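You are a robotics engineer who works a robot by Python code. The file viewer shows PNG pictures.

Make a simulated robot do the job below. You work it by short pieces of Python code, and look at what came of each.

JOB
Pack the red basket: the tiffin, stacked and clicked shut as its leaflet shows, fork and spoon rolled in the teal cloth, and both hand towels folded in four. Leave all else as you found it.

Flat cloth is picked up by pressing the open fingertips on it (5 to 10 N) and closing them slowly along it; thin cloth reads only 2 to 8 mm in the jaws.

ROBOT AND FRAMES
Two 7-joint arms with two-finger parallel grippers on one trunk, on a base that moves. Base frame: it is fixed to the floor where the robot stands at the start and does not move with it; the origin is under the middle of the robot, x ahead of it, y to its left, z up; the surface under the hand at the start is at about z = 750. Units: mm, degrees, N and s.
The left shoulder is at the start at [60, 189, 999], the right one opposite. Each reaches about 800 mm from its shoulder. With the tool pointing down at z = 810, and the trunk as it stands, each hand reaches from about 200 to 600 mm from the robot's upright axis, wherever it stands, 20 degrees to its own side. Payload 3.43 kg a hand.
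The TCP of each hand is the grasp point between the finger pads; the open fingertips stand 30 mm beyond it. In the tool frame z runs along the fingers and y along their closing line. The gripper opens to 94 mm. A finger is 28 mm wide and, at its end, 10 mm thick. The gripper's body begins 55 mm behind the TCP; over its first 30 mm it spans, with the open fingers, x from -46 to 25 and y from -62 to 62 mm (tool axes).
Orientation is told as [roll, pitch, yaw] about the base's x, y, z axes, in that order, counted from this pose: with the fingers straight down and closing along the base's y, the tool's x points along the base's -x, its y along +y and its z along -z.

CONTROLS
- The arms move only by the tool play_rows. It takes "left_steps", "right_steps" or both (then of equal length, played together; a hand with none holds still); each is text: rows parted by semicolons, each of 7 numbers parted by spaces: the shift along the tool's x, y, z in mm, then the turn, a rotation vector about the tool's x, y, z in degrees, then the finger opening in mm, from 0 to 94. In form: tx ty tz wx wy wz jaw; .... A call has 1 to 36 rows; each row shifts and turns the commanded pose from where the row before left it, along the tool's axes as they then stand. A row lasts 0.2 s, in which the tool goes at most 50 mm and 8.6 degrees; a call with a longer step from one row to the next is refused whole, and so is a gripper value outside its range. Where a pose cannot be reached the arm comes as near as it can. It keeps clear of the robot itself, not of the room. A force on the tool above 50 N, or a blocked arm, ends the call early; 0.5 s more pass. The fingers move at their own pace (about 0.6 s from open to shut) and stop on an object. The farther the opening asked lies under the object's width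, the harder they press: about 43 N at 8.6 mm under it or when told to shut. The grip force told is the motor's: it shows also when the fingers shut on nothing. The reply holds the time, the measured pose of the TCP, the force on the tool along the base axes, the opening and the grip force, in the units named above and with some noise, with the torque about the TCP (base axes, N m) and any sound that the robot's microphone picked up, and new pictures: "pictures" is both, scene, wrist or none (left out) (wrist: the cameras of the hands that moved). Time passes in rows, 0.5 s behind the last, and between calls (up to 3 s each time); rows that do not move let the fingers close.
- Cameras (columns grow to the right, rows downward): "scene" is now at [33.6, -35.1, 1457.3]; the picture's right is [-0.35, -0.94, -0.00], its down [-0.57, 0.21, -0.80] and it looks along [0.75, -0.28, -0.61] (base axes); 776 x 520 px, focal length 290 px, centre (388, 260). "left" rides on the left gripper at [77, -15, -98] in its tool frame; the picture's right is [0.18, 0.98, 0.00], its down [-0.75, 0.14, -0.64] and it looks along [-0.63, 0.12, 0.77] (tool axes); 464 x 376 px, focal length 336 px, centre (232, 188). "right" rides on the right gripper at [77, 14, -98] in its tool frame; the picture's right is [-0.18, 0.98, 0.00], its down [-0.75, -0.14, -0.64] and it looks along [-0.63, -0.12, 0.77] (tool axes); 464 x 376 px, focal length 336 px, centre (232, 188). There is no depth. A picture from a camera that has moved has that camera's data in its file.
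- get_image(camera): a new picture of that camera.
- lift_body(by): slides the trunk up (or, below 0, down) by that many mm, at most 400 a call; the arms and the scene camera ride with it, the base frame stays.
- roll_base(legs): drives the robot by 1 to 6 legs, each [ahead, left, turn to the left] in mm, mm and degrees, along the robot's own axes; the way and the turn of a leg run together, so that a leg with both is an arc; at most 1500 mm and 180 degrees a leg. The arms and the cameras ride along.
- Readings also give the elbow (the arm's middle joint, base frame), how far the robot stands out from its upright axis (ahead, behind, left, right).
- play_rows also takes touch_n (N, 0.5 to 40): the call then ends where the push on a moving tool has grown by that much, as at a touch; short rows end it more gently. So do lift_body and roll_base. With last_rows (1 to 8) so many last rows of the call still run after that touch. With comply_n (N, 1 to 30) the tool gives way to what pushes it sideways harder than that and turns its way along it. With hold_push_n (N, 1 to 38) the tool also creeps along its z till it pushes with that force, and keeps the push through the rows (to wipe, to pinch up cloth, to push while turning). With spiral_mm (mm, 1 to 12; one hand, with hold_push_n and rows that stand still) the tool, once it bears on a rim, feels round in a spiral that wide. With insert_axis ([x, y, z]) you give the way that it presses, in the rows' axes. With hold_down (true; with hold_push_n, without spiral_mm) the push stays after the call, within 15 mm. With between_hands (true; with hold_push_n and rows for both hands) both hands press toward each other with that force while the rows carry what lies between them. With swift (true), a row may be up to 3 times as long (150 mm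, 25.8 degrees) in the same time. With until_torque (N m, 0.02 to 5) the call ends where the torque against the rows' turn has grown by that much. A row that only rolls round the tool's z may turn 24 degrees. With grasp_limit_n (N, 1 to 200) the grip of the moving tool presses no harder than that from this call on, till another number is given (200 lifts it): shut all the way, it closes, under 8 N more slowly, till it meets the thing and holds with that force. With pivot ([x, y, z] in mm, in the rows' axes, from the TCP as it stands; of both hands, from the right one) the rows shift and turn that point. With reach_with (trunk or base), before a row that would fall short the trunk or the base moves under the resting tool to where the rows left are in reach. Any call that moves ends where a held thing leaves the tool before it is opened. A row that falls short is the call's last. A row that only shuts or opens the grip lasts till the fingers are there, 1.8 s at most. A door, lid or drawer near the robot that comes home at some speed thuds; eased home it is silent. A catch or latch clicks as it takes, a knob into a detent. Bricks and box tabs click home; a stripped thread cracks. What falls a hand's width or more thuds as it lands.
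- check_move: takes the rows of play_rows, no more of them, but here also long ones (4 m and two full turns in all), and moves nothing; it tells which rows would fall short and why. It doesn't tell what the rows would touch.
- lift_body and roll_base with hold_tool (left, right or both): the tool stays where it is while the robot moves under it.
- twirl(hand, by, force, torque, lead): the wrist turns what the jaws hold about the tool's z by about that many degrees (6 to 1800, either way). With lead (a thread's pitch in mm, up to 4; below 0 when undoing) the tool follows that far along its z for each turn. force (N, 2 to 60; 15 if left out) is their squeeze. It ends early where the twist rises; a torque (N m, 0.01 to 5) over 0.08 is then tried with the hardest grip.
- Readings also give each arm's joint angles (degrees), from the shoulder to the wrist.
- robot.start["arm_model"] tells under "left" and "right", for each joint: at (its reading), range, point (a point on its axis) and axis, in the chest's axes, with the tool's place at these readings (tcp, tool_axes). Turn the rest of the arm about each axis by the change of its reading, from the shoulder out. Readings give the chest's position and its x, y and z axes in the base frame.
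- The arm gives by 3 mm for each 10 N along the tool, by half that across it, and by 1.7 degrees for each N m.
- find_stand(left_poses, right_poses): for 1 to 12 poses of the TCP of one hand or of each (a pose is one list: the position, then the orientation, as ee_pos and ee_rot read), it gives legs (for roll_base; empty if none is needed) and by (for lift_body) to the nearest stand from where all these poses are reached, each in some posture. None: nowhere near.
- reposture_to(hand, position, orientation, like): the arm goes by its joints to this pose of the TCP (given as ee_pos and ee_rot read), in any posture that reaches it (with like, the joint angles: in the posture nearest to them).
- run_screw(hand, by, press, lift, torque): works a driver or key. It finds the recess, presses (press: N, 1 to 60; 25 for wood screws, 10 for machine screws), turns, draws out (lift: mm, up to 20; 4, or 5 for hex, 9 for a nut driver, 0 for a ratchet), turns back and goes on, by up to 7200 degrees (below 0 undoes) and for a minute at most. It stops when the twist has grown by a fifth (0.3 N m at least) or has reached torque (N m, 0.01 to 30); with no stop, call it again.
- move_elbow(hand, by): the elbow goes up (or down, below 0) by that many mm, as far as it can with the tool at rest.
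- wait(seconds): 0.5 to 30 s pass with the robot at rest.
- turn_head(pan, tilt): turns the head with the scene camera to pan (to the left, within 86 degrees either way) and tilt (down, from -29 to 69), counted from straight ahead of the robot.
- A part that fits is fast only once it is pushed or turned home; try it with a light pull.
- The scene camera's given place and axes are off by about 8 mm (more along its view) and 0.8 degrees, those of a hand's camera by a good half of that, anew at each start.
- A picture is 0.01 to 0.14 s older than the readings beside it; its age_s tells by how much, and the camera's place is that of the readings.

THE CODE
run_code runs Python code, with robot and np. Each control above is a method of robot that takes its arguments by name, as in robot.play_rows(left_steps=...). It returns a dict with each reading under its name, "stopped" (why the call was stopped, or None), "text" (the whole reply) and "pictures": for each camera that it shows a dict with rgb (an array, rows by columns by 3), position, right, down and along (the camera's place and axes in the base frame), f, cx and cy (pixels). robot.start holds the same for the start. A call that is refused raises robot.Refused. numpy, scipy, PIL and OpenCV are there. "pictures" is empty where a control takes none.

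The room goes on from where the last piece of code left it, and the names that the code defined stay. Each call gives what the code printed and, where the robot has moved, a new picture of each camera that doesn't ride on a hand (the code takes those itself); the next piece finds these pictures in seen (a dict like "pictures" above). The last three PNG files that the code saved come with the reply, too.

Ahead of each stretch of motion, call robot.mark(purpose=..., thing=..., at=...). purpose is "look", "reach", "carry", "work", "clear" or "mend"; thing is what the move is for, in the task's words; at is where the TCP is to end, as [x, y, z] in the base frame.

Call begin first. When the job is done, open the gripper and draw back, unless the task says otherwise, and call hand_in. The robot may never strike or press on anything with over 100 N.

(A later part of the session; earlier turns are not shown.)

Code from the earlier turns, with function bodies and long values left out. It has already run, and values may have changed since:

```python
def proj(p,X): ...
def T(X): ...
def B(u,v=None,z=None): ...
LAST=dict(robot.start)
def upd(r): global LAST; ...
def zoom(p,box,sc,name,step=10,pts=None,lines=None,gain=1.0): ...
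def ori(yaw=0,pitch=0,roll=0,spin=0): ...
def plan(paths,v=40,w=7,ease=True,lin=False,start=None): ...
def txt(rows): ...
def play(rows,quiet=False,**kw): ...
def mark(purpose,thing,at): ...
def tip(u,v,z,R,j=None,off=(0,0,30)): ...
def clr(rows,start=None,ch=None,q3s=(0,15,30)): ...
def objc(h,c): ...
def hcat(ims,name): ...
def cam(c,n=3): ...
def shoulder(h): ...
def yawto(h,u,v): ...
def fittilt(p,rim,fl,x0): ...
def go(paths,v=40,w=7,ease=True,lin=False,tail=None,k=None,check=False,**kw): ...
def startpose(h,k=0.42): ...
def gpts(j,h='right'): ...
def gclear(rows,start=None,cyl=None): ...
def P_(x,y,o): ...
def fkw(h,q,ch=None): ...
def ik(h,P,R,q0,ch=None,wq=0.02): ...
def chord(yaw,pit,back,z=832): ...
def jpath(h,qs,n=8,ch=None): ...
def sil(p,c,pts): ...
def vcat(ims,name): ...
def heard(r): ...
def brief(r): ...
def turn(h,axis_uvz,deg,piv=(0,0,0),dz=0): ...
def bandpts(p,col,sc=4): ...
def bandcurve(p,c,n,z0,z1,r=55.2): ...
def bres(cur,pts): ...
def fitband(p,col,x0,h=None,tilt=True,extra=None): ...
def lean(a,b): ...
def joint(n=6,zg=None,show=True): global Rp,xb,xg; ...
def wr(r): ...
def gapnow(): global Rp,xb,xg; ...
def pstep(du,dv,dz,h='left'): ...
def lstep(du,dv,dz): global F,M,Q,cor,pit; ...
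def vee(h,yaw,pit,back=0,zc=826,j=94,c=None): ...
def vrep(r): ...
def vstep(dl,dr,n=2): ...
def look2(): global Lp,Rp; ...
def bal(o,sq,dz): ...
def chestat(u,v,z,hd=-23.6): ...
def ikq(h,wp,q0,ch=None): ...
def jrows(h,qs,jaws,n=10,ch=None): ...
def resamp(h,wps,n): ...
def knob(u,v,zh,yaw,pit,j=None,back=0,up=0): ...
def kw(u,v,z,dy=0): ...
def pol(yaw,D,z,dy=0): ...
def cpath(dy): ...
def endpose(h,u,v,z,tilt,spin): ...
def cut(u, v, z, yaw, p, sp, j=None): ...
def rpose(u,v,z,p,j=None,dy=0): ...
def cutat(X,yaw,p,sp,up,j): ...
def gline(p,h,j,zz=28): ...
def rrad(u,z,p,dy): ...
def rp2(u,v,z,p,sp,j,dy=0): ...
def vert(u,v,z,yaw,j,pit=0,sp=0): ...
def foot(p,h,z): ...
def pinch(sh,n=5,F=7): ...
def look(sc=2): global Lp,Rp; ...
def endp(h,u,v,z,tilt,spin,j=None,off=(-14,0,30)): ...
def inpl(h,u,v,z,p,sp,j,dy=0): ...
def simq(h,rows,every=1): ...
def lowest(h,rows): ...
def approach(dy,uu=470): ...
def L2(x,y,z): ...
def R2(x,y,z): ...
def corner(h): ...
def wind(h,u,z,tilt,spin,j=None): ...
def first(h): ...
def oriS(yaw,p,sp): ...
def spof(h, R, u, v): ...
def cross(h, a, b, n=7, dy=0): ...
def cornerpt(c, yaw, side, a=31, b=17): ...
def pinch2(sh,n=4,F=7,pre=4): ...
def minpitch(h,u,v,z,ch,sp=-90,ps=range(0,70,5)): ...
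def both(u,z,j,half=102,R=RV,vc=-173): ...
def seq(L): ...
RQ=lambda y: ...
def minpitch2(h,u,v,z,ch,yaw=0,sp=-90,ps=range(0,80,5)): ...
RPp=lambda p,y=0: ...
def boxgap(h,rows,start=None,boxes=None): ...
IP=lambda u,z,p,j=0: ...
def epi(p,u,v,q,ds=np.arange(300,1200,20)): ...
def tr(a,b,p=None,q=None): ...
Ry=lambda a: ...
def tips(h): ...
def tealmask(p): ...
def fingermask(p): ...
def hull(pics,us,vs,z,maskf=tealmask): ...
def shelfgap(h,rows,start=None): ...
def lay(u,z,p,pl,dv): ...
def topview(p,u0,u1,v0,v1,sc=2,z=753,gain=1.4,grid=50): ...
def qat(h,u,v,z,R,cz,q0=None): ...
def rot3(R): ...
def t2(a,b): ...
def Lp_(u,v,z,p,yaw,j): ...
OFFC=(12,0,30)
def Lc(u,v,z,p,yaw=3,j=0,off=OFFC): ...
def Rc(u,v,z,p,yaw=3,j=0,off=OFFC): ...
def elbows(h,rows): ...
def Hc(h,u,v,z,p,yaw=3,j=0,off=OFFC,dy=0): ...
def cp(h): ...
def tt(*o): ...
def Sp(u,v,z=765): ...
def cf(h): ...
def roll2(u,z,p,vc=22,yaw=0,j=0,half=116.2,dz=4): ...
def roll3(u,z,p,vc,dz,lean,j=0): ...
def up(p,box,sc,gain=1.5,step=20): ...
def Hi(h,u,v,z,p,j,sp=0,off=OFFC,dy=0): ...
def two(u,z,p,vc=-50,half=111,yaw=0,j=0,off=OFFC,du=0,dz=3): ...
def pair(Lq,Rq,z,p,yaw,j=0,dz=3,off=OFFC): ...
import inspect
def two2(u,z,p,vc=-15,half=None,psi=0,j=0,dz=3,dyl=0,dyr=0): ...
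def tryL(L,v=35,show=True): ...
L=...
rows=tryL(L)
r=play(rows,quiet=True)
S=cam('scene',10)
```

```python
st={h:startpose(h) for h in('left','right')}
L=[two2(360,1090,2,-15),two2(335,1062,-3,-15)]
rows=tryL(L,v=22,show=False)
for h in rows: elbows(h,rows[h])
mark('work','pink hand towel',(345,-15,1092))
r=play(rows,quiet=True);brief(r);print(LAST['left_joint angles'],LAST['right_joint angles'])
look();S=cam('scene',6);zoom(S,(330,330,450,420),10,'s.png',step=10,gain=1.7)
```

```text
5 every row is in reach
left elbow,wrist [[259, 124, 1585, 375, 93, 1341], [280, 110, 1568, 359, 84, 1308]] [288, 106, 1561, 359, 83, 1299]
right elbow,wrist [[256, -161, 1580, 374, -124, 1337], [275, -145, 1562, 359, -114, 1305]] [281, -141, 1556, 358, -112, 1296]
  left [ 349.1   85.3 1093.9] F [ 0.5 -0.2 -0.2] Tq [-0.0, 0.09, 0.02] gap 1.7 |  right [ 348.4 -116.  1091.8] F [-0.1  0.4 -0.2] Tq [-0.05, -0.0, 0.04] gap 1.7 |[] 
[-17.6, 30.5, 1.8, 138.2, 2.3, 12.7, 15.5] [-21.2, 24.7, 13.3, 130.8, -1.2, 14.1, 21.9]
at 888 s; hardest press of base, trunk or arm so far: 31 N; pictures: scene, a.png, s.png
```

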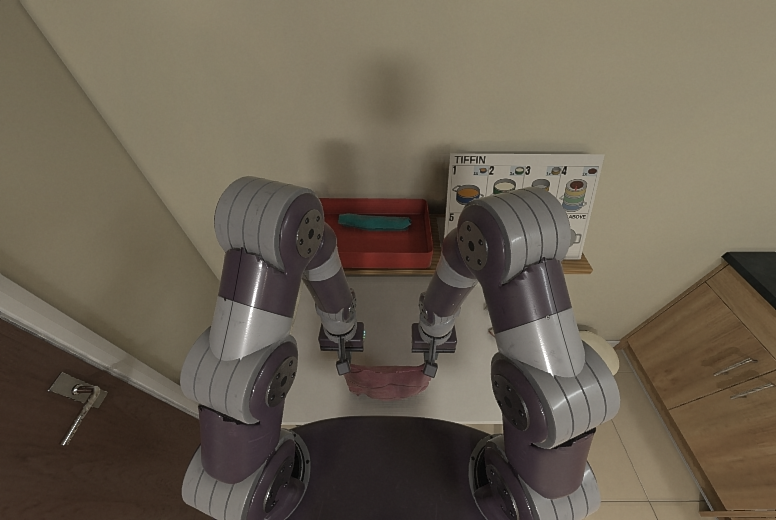

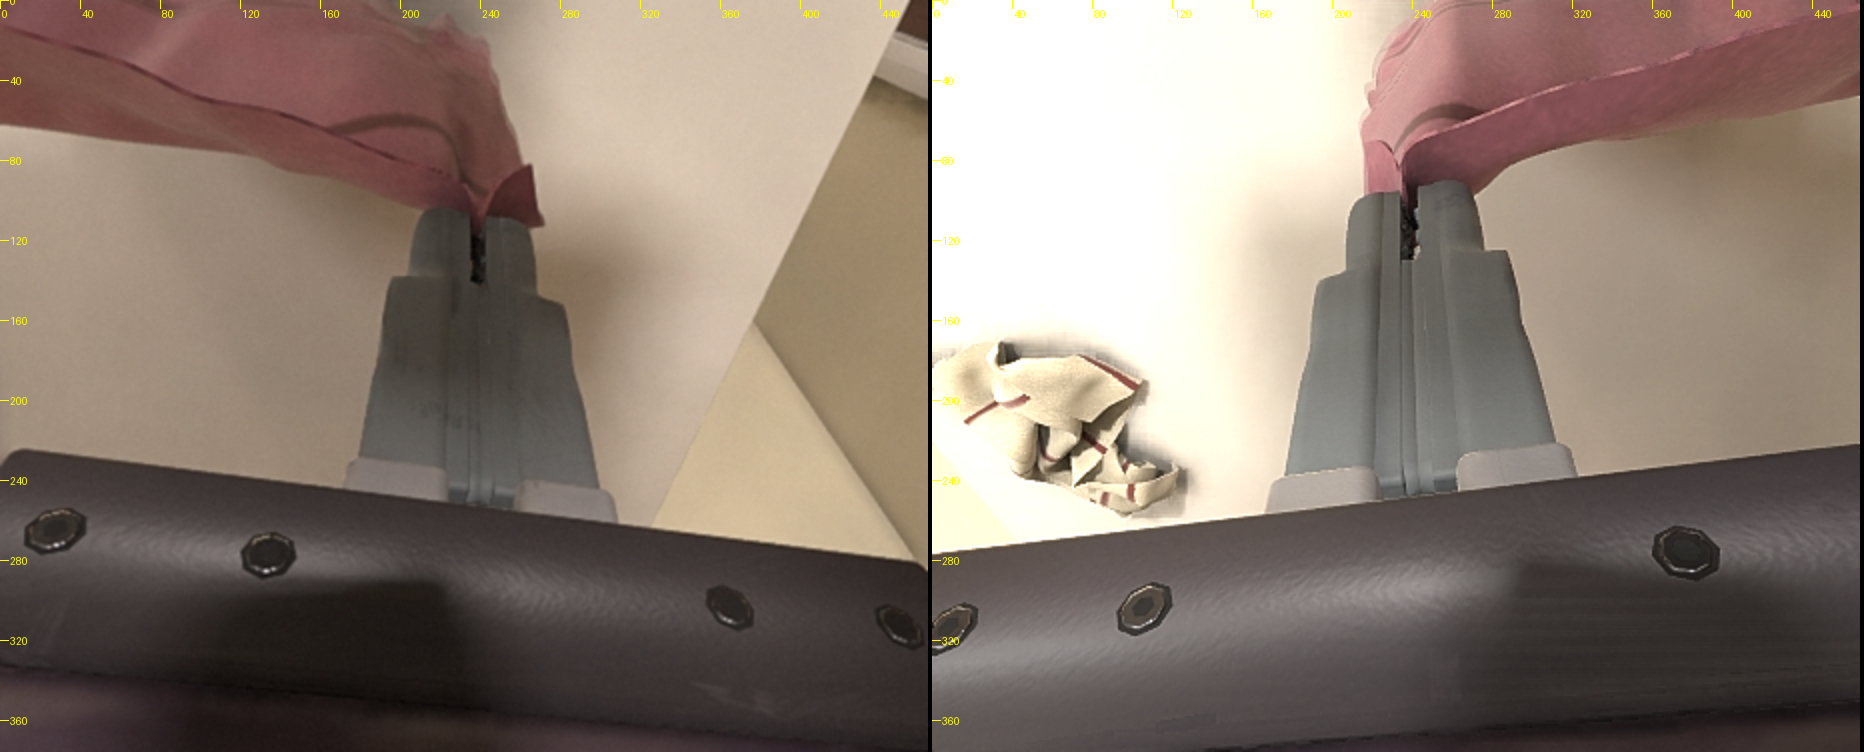

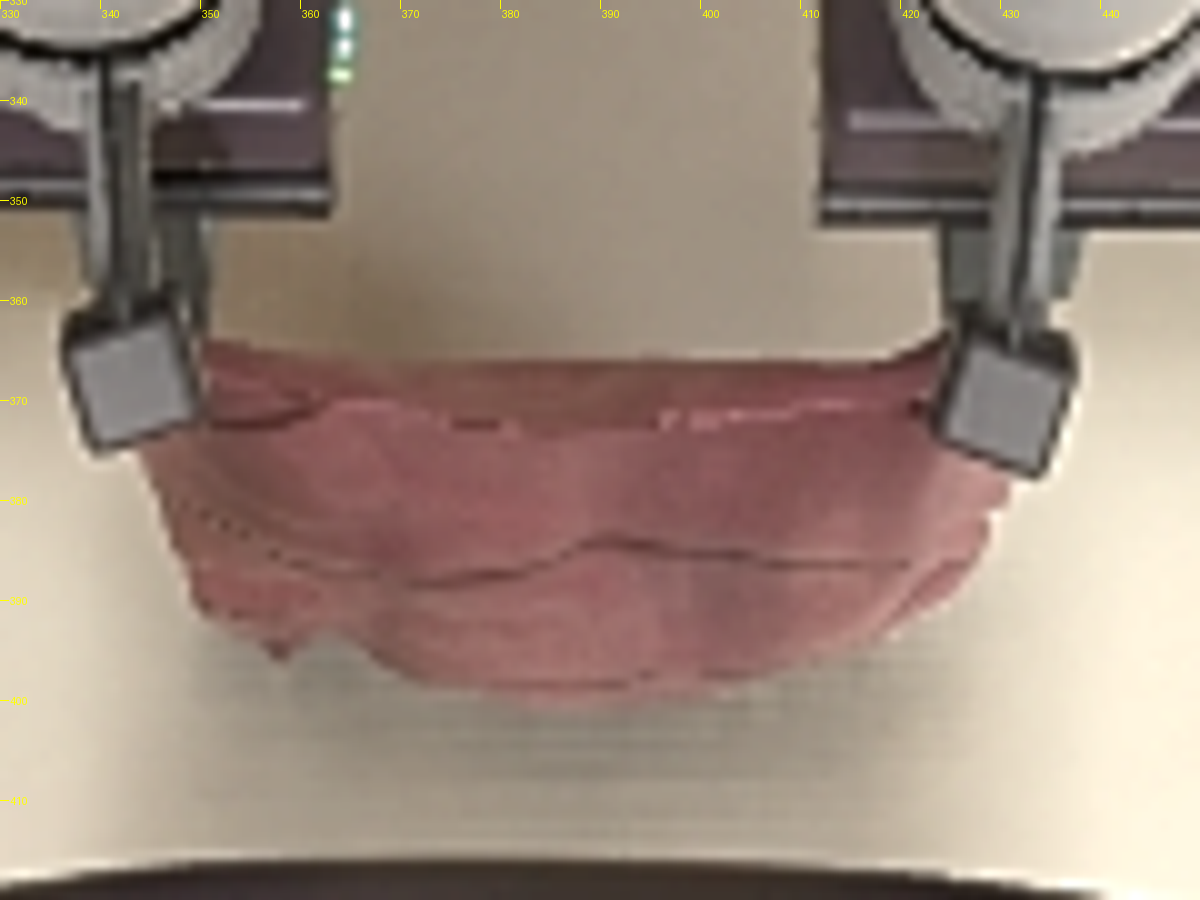

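```python
st={h:startpose(h) for h in('left','right')}
L=[two2(352,1040,-1,-15),two2(395,1000,2,-15),two2(450,945,6,-15),two2(505,890,10,-15)]
rows=tryL(L,v=22,show=False)
for h in rows: shelfgap(h,rows[h])
mark('work','pink hand towel',(512,-15,920))
r=play(rows,quiet=True);brief(r);print(LAST['left_joint angles'],LAST['right_joint angles'])
look();S=cam('scene',6);topview(S,280,620,-220,190,3,755,1.5).save('s.png')
```

```text
12 every row is in reach
left gap to shelf [193, 180, 165, 150, 135, 122, 110, 98, 87, 76, 66, 63]
right gap to shelf [194, 180, 165, 150, 135, 122, 110, 98, 88, 76, 67, 65]
  left [511.8  87.9 925.8] F [ 0.4 -0.6 -0.4] Tq [0.05, 0.06, 0.05] gap 1.7 |  right [ 511.2 -119.   921.6] F [-0.4  0.7  0. ] Tq [-0.1, -0.04, 0.02] gap 1.7 |[] 
[-10.7, 59.6, 17.8, 92.2, 0.4, -0.2, 10.3] [-12.7, 62.1, 14.9, 92.5, 0.7, 0.4, 12.2]
at 892 s; hardest press of base, trunk or arm so far: 31 N; pictures: scene, a.png, s.png
```

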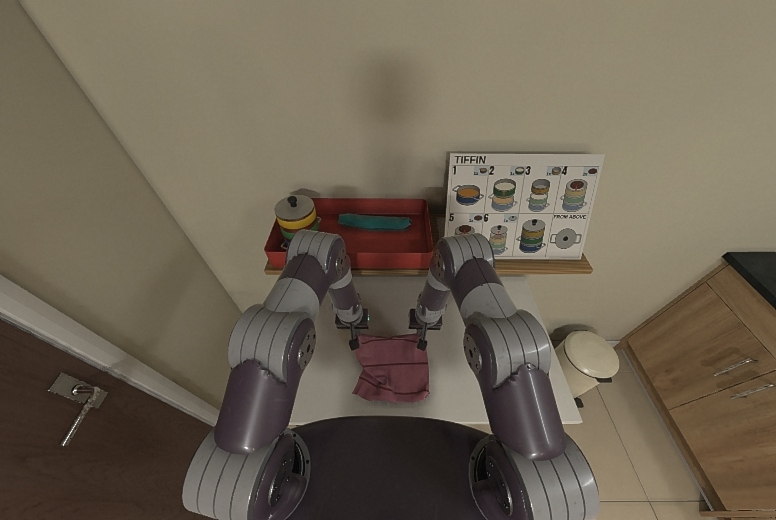

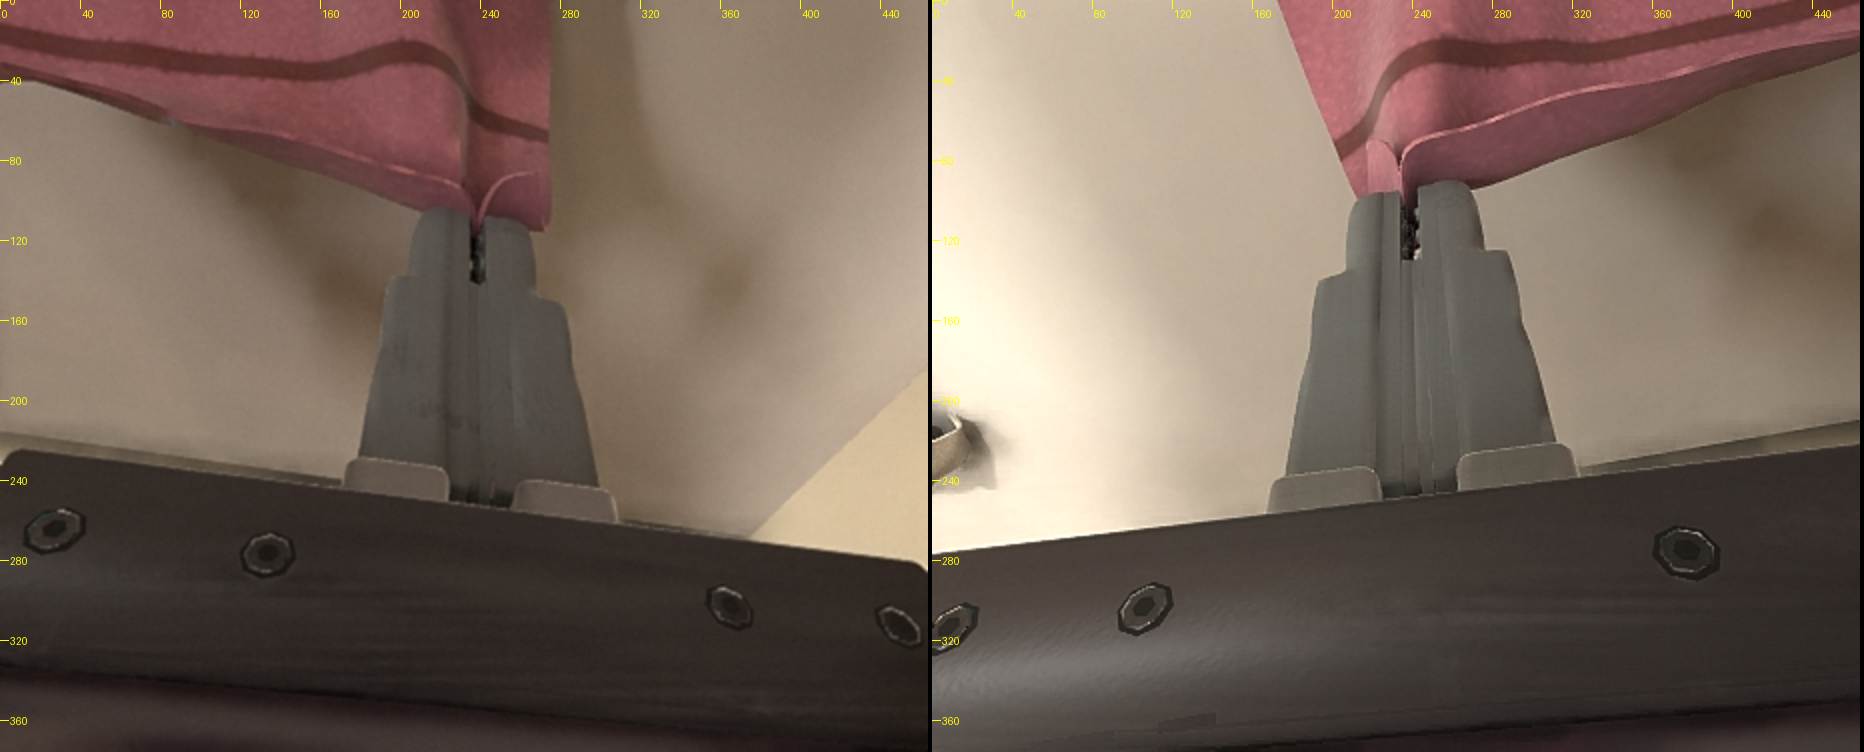

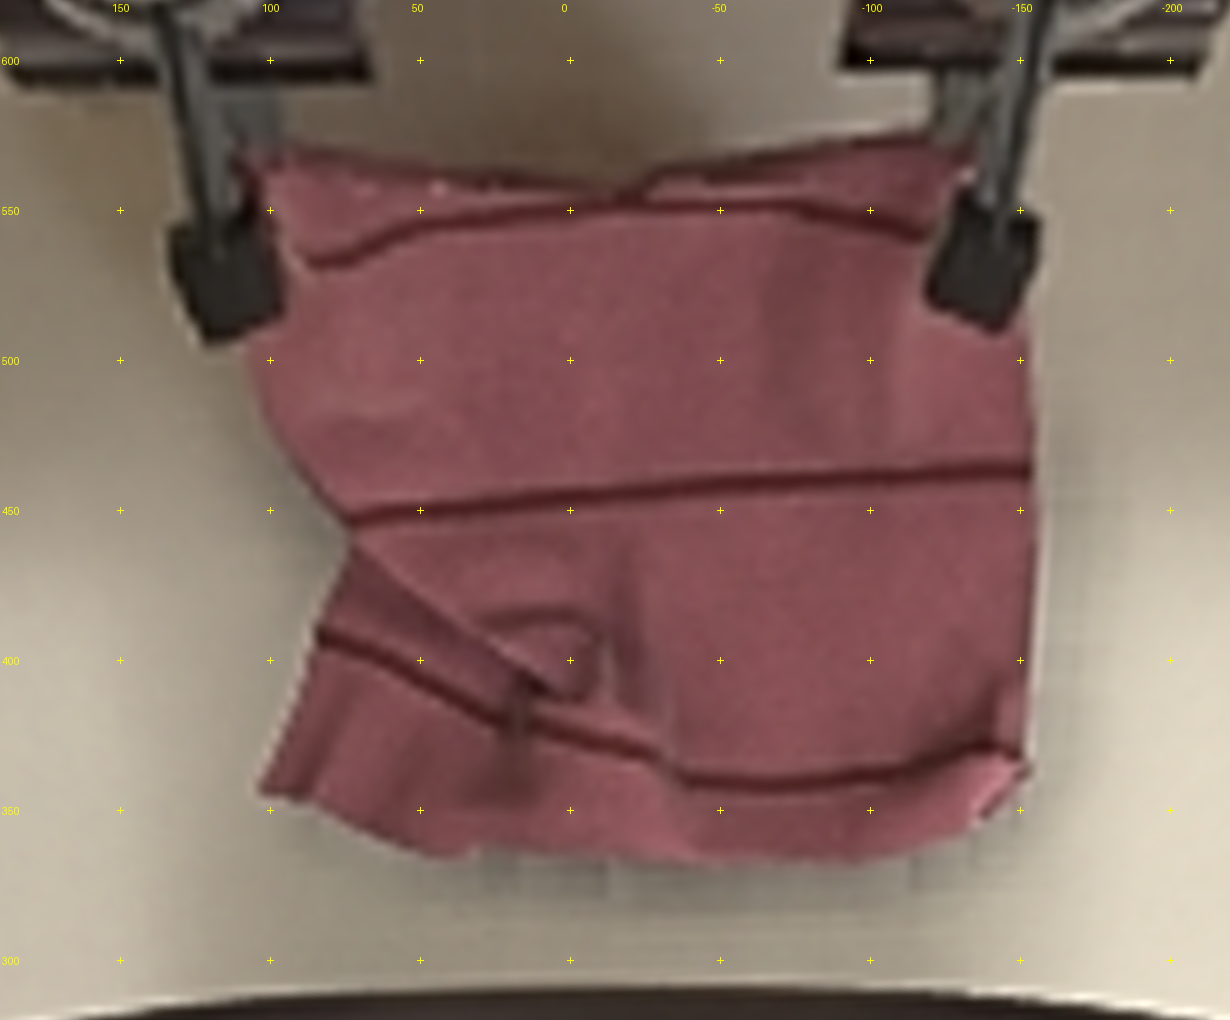

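```python
S=cam('scene',16)
a=S['rgb'].astype(float)
S2=dict(S);S2['rgb']=np.clip((a-25)*2.6,0,255)
zoom(S2,(345,355,437,410),16,'s.png',step=10,gain=1.0)
```

```text
at 892 s; hardest press of base, trunk or arm so far: 31 N; pictures: s.png
```

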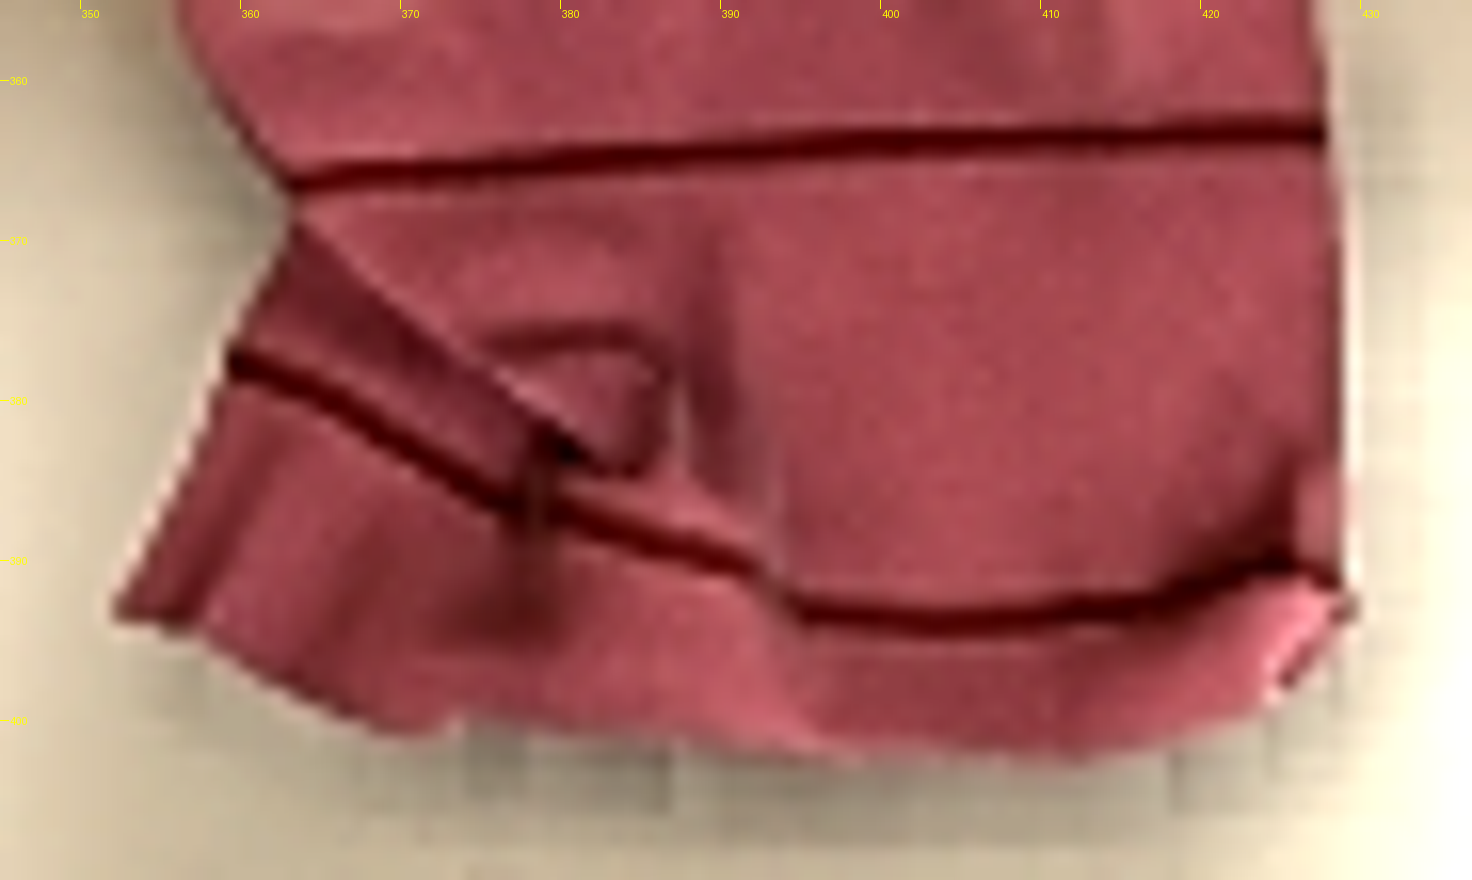

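```python
st={h:startpose(h) for h in('left','right')}
L=[two2(440,975,5,-15),two2(370,1060,0,-15),two2(322,1075,-6,-15)]
rows=tryL(L,v=32,show=False)
for h in rows: elbows(h,rows[h])
mark('mend','pink hand towel',(335,-15,1105))
r=play(rows,quiet=True);brief(r);print(LAST['left_joint angles'],LAST['right_joint angles'])
r=upd(robot.wait(seconds=1.5))
Lp=cam('left',1);Rp=cam('right',1);hcat([zoom(p_,(0,0,464,190),2,None,step=40,gain=1.3) for p_ in(Lp,Rp)],'a.png')
S=cam('scene',2);zoom(S,(330,340,450,420),10,'s.png',step=10,gain=1.7)
```

```text
10 every row is in reach
left elbow,wrist [[390, 111, 1400, 470, 95, 1139], [355, 110, 1471, 434, 91, 1210], [300, 114, 1538, 396, 88, 1284], [265, 111, 1565, 357, 78, 1311]] [265, 111, 1565, 357, 78, 1311]
right elbow,wrist [[390, -144, 1396, 471, -126, 1136], [356, -142, 1468, 434, -122, 1207], [302, -147, 1536, 396, -118, 1281], [267, -143, 1563, 357, -107, 1308]] [267, -143, 1563, 357, -107, 1308]
  left [ 337.    84.8 1107.4] F [ 0.7 -0.  -0.1] Tq [-0.03, 0.11, 0.03] gap 1.7 |  right [ 336.8 -114.4 1103.3] F [-0.2  0.5 -0.3] Tq [-0.05, -0.01, 0.05] gap 1.7 |[] 
[-19.1, 16.1, 21.0, 127.2, -0.7, 22.0, 20.0] [-22.1, 21.8, 13.6, 130.5, -0.1, 20.2, 22.0]
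at 898 s; hardest press of base, trunk or arm so far: 31 N; pictures: scene, a.png, s.png
```

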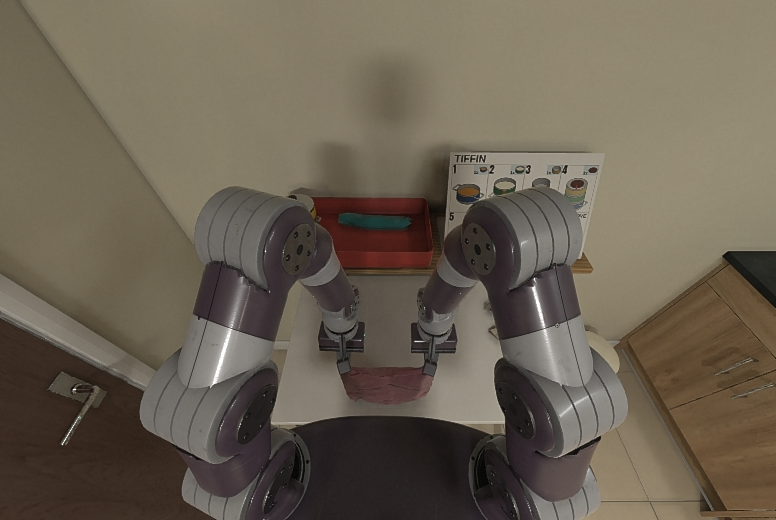

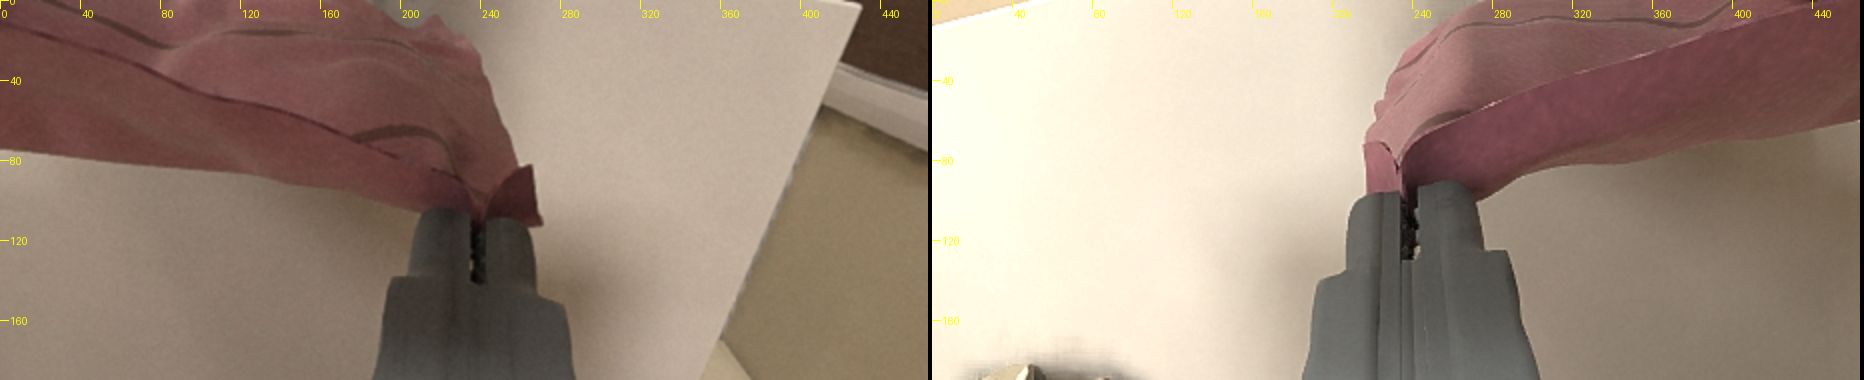

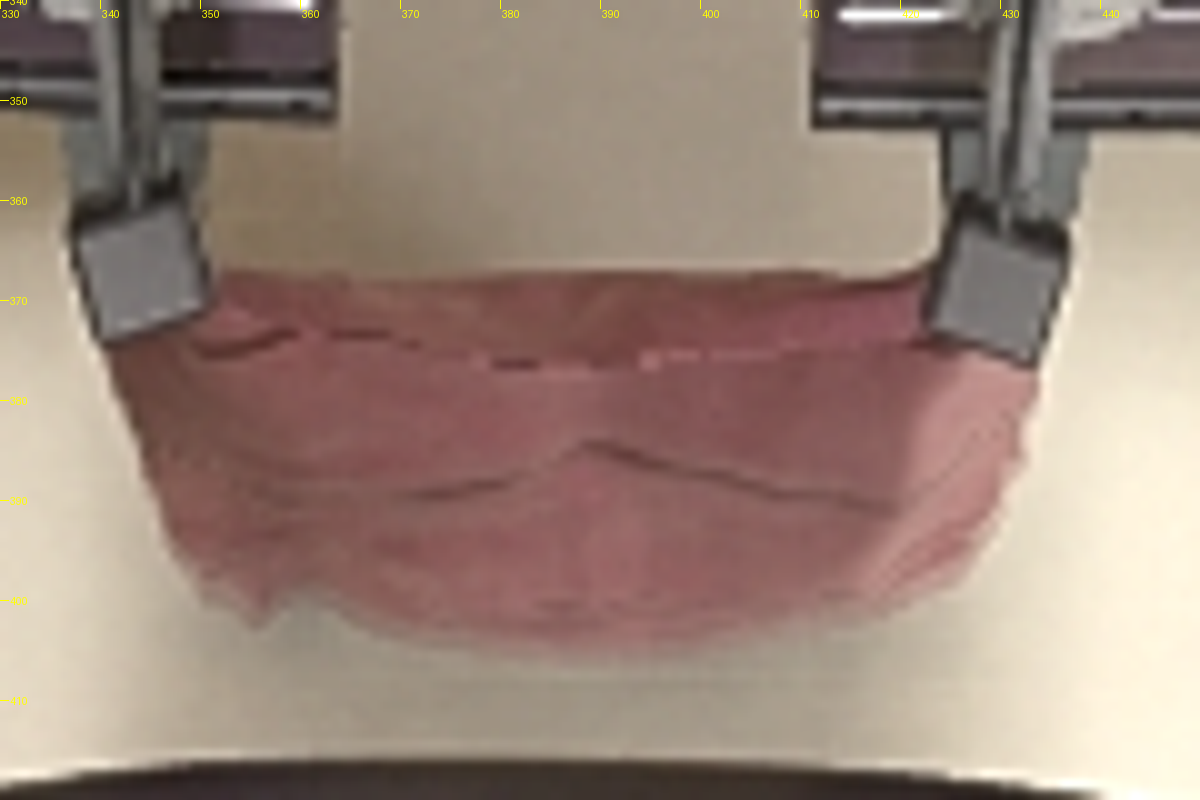

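```python
st={h:startpose(h) for h in('left','right')}
L=[two2(324,1052,-5,-15),two2(348,1026,-3,-15),two2(405,1004,1,-15),two2(458,965,6,-15),two2(508,892,10,-15)]
rows=tryL(L,v=[18,26,30,26,24],show=False)
mark('work','pink hand towel',(512,-15,922))
r=play(rows,quiet=True);brief(r);print(LAST['left_joint angles'],LAST['right_joint angles'])
S=cam('scene',8);topview(S,280,620,-220,190,3,755,1.5).save('s.png')
```

```text
12 every row is in reach
  left [515.2  87.4 926.5] F [ 0.2 -0.5 -0.3] Tq [0.05, 0.06, 0.05] gap 1.7 |  right [ 514.4 -118.5  923.9] F [-0.3  0.4 -0.3] Tq [-0.07, -0.03, 0.03] gap 1.7 |[] 
[-10.7, 57.8, 23.2, 87.3, -1.7, 1.5, 12.7] [-12.7, 61.5, 17.0, 90.2, -4.0, 1.0, 16.3]
at 901 s; hardest press of base, trunk or arm so far: 31 N; pictures: scene, s.png
```

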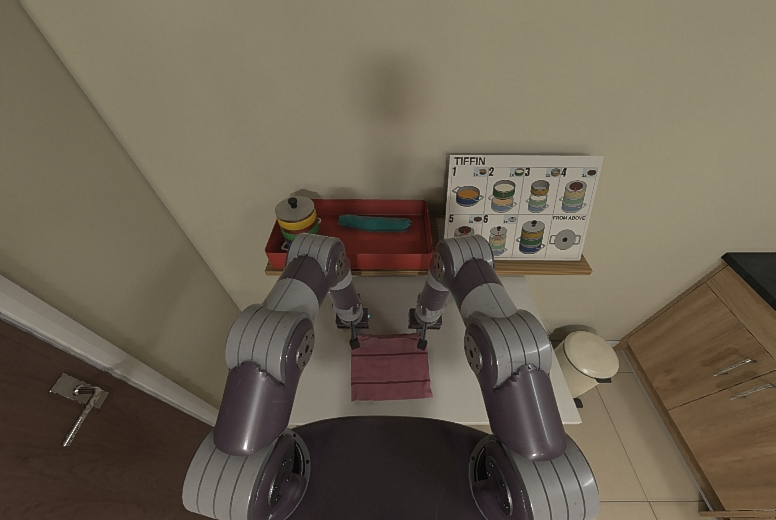

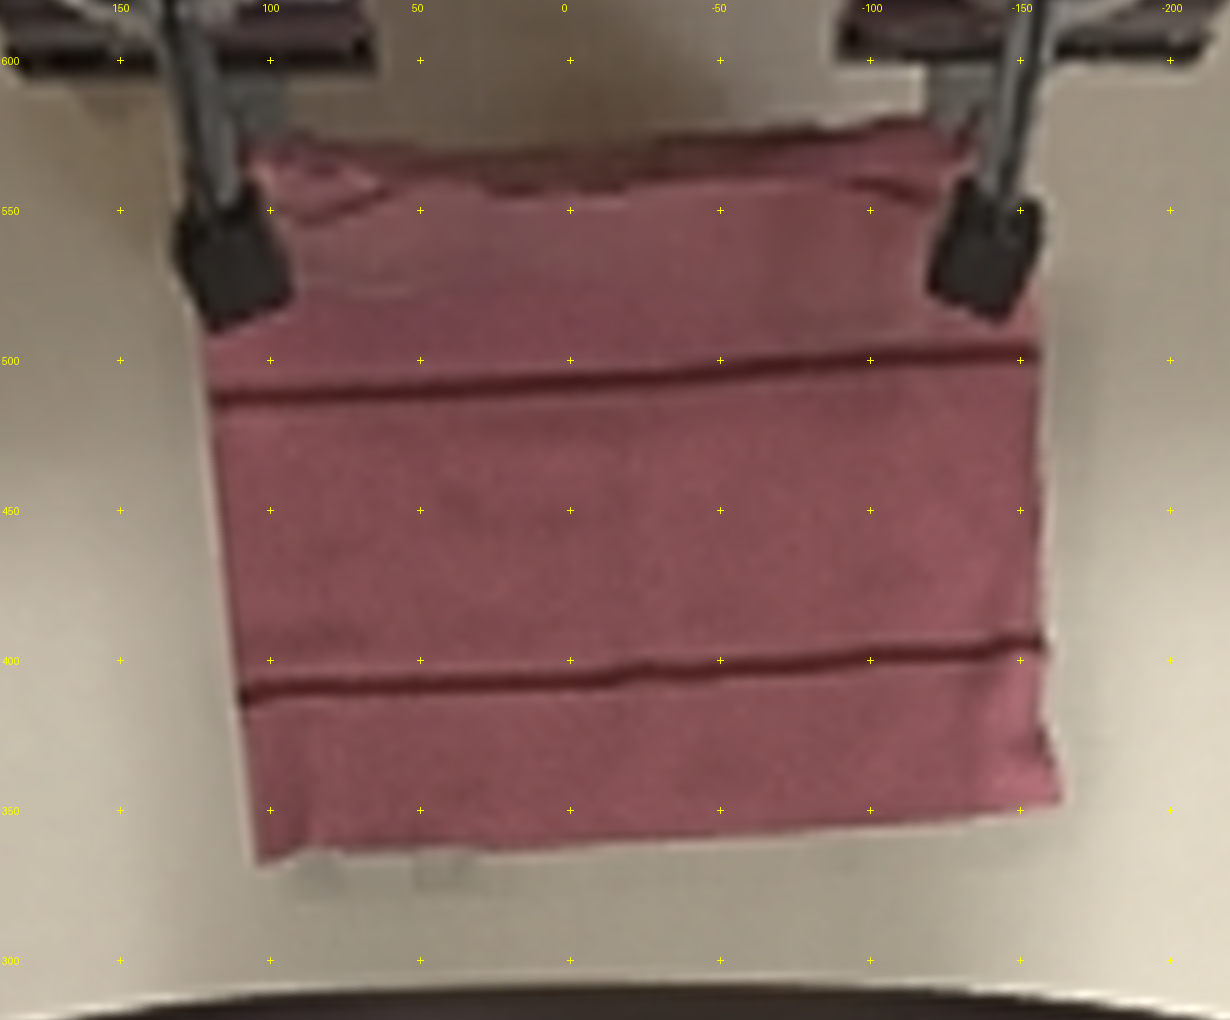

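```python
st={h:startpose(h) for h in('left','right')}
L=[two2(478,862,9,-21,psi=2),two2(425,822,8,-27,psi=3.5),two2(388,786,8,-30,psi=4),two2(372,765,8,-31,psi=4)]
rows=tryL(L,v=[24,26,22,14],show=False)
mark('work','pink hand towel',(380,-31,796))
r=play(rows,quiet=True);brief(r);print(LAST['left_joint angles'],LAST['right_joint angles']);print(cp('left'),cp('right'))
look();S=cam('scene',8);topview(S,280,620,-220,190,3,757,1.5).save('s.png')
```

```text
10 every row is in reach
  left [373.1  72.7 799.6] F [ 0.6 -0.5 -0.3] Tq [0.07, 0.1, 0.03] gap 1.7 |  right [ 386.7 -131.3  796.5] F [-0.3  0.6 -0.1] Tq [-0.11, -0.05, 0.01] gap 1.7 |[] 
[-18.7, 75.1, 32.2, 87.2, -0.4, -22.5, 23.1] [-15.5, 79.0, 25.2, 89.6, -0.6, -21.9, 12.2]
[365.1  70.4 768.4] [ 378.8 -130.8  765.2]
at 904 s; hardest press of base, trunk or arm so far: 31 N; pictures: scene, a.png, s.png
```

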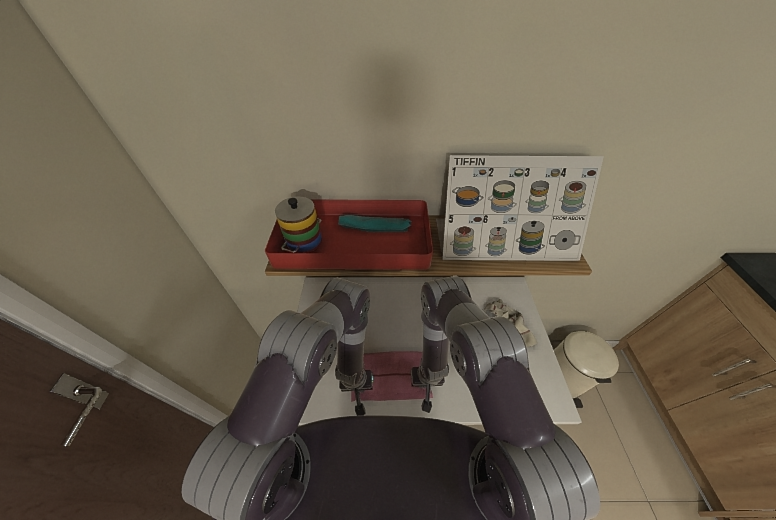

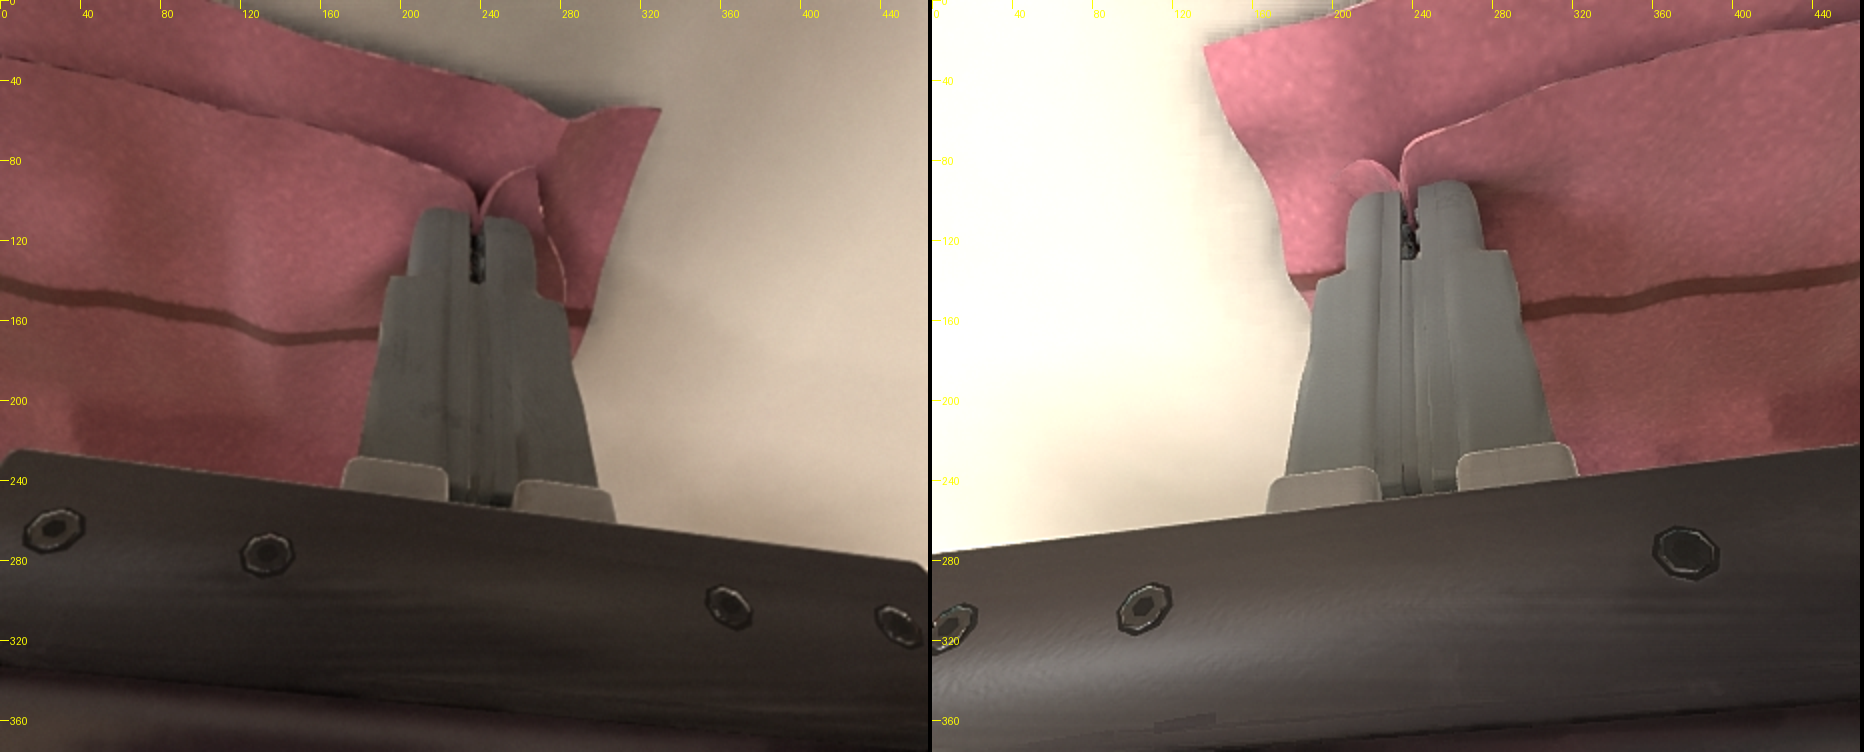

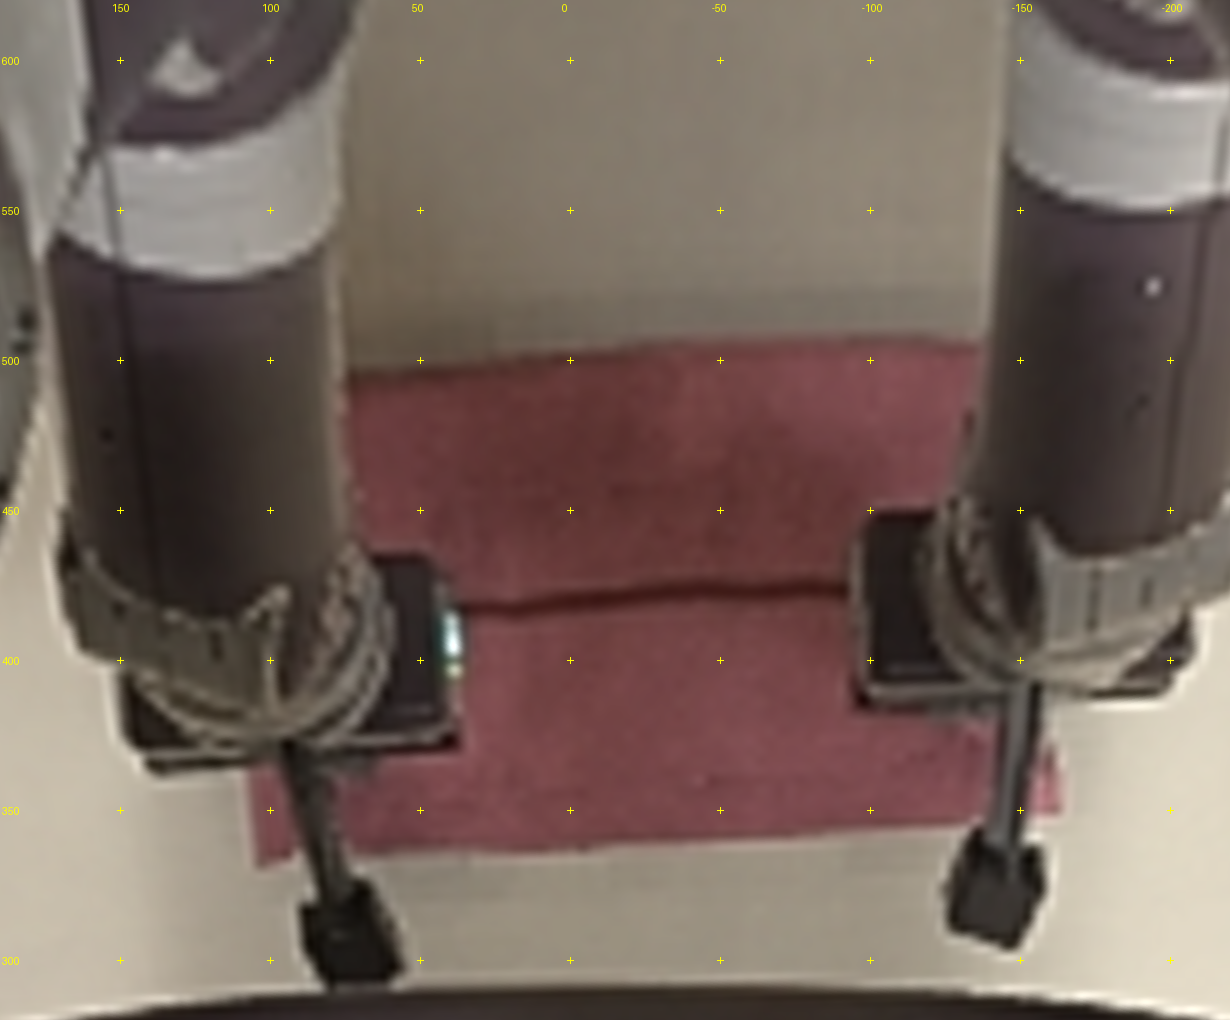

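```python
hcat([topview(Lp,310,450,-50,130,5,759,1.5,grid=20),topview(Rp,310,450,-190,-10,5,756,1.2,grid=20)],'a.png')
```

```text
at 904 s; hardest press of base, trunk or arm so far: 31 N; pictures: a.png
```

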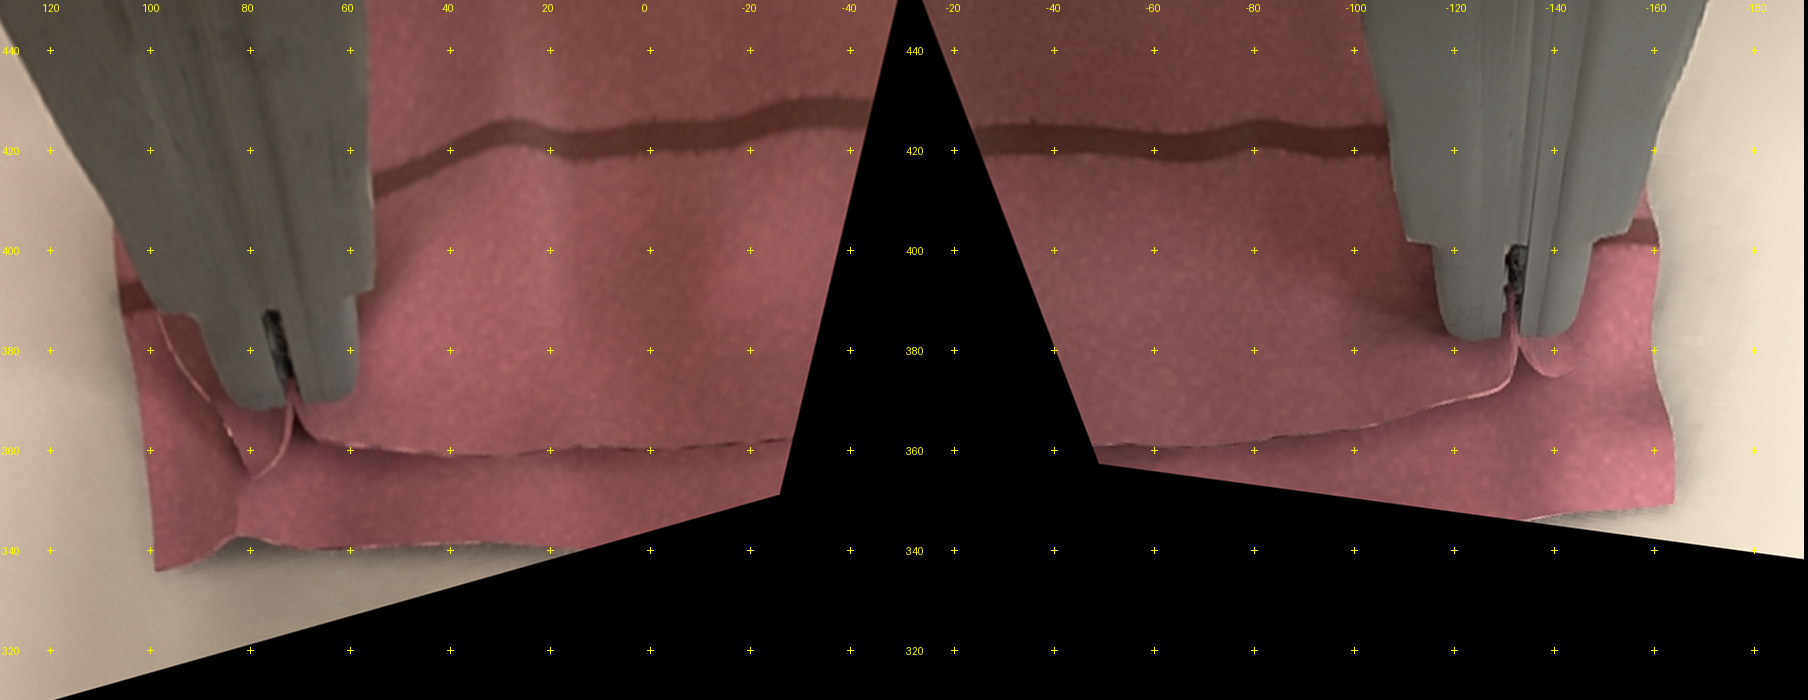

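```python
src=inspect.getsource(plan).replace('def plan(','def planS(').replace('>49.5','>140').replace('>8.5','>24')
exec(src)
def flip(yaw,p): return ori(yaw,p)
RL=ori(-176,7);RR=ori(4,17)
print('left axis',T(RL[:,2]*100),'x',T(RL[:,0]*100))
a=two2(370,761,8,-31,psi=4);b=two2(370,762,8,-31,half=105,psi=4,j=26);c=two2(372,790,8,-31,half=105,psi=4,j=26)
pathL=[a['left'],b['left'],c['left'],tip(420,70,815,ori(-55,0),26,OFFC),tip(470,30,815,ori(-120,0),26,OFFC),tip(497,-24,790,RL,26,OFFC)]
pathR=[a['right'],b['right'],c['right'],tip(365,-115,795,ori(12,10),26,OFFC),tip(352,-75,792,ori(10,14),26,OFFC),tip(346,-32,780,RR,26,OFFC)]
st={h:startpose(h) for h in('left','right')}
rows=planS({'left':pathL,'right':pathR},v=[4,2,20,40,40,40],w=17,start=st)
c=robot.check_move(**{h+'_steps':txt(x[:36]) for h,x in rows.items()});print(len(rows['left']),c['text'])
for h in rows: simq(h,rows[h]);elbows(h,rows[h]);shelfgap(h,rows[h]);lowest(h,rows[h])
clr(rows,start=st)
```

```text
left axis [-12.2  -0.9 -99.3] x [ 99.    6.9 -12.2]
17 every row is in reach
left [[0, -22, 23], [0, -23, 23], [0, -23, 23], [0, -23, 23], [0, -23, 23], [-3, -19, 11], [-5, -12, -2], [-10, -5, -13], [-17, 0, -21], [-4, 2, -50], [-1, 4, -68], [-1, 7, -83], [0, 9, -98], [6, 14, -120], [7, 20, -136], [7, 27, -150], [7, 30, -157]] [-24, 93, 1, 62, 7, 30, -157]
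left elbow,wrist [[378, 71, 1271, 345, 82, 1000], [379, 74, 1272, 344, 86, 1002], [386, 79, 1316, 382, 80, 1043], [397, 66, 1319, 438, 52, 1050], [393, 49, 1312, 464, 19, 1050], [388, 39, 1269, 507, -15, 1030]] [386, 36, 1258, 514, -23, 1025]
left gap to shelf [207, 209, 209, 209, 205, 187, 154, 123, 103, 98, 100, 82, 67, 49, 37, 26, 21]
left lowest [765, 763, 763, 766, 788, 799, 807, 812, 815, 815, 815, 815, 814, 811, 804, 794, 789]
right [[-1, -22, 12], [0, -22, 11], [0, -22, 11], [0, -22, 11], [0, -22, 11], [0, -23, 9], [1, -25, 7], [2, -26, 6], [3, -27, 6], [5, -29, 7], [6, -30, 9], [8, -32, 11], [10, -32, 13], [12, -33, 15], [15, -32, 17], [19, -32, 19], [21, -31, 20]] [-43, 77, 27, 92, 21, -31, 20]
right elbow,wrist [[389, -131, 1268, 358, -140, 997], [390, -135, 1270, 358, -143, 999], [389, -125, 1298, 350, -136, 1028], [376, -92, 1295, 328, -112, 1028], [354, -54, 1290, 307, -83, 1023], [325, -14, 1280, 291, -43, 1011]] [320, -7, 1278, 289, -36, 1008]
right gap to shelf [196, 197, 197, 196, 191, 192, 197, 204, 210, 218, 225, 232, 239, 246, 253, 260, 263]
right lowest [762, 760, 760, 763, 787, 791, 793, 794, 794, 794, 793, 792, 791, 789, 786, 781, 779]
left clear min 53 at row 16 of 17, end 53; wrist dist max 539
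right clear min 140 at row 4 of 17, end 217; wrist dist max 416
at 904 s; hardest press of base, trunk or arm so far: 31 N; pictures: scene
```

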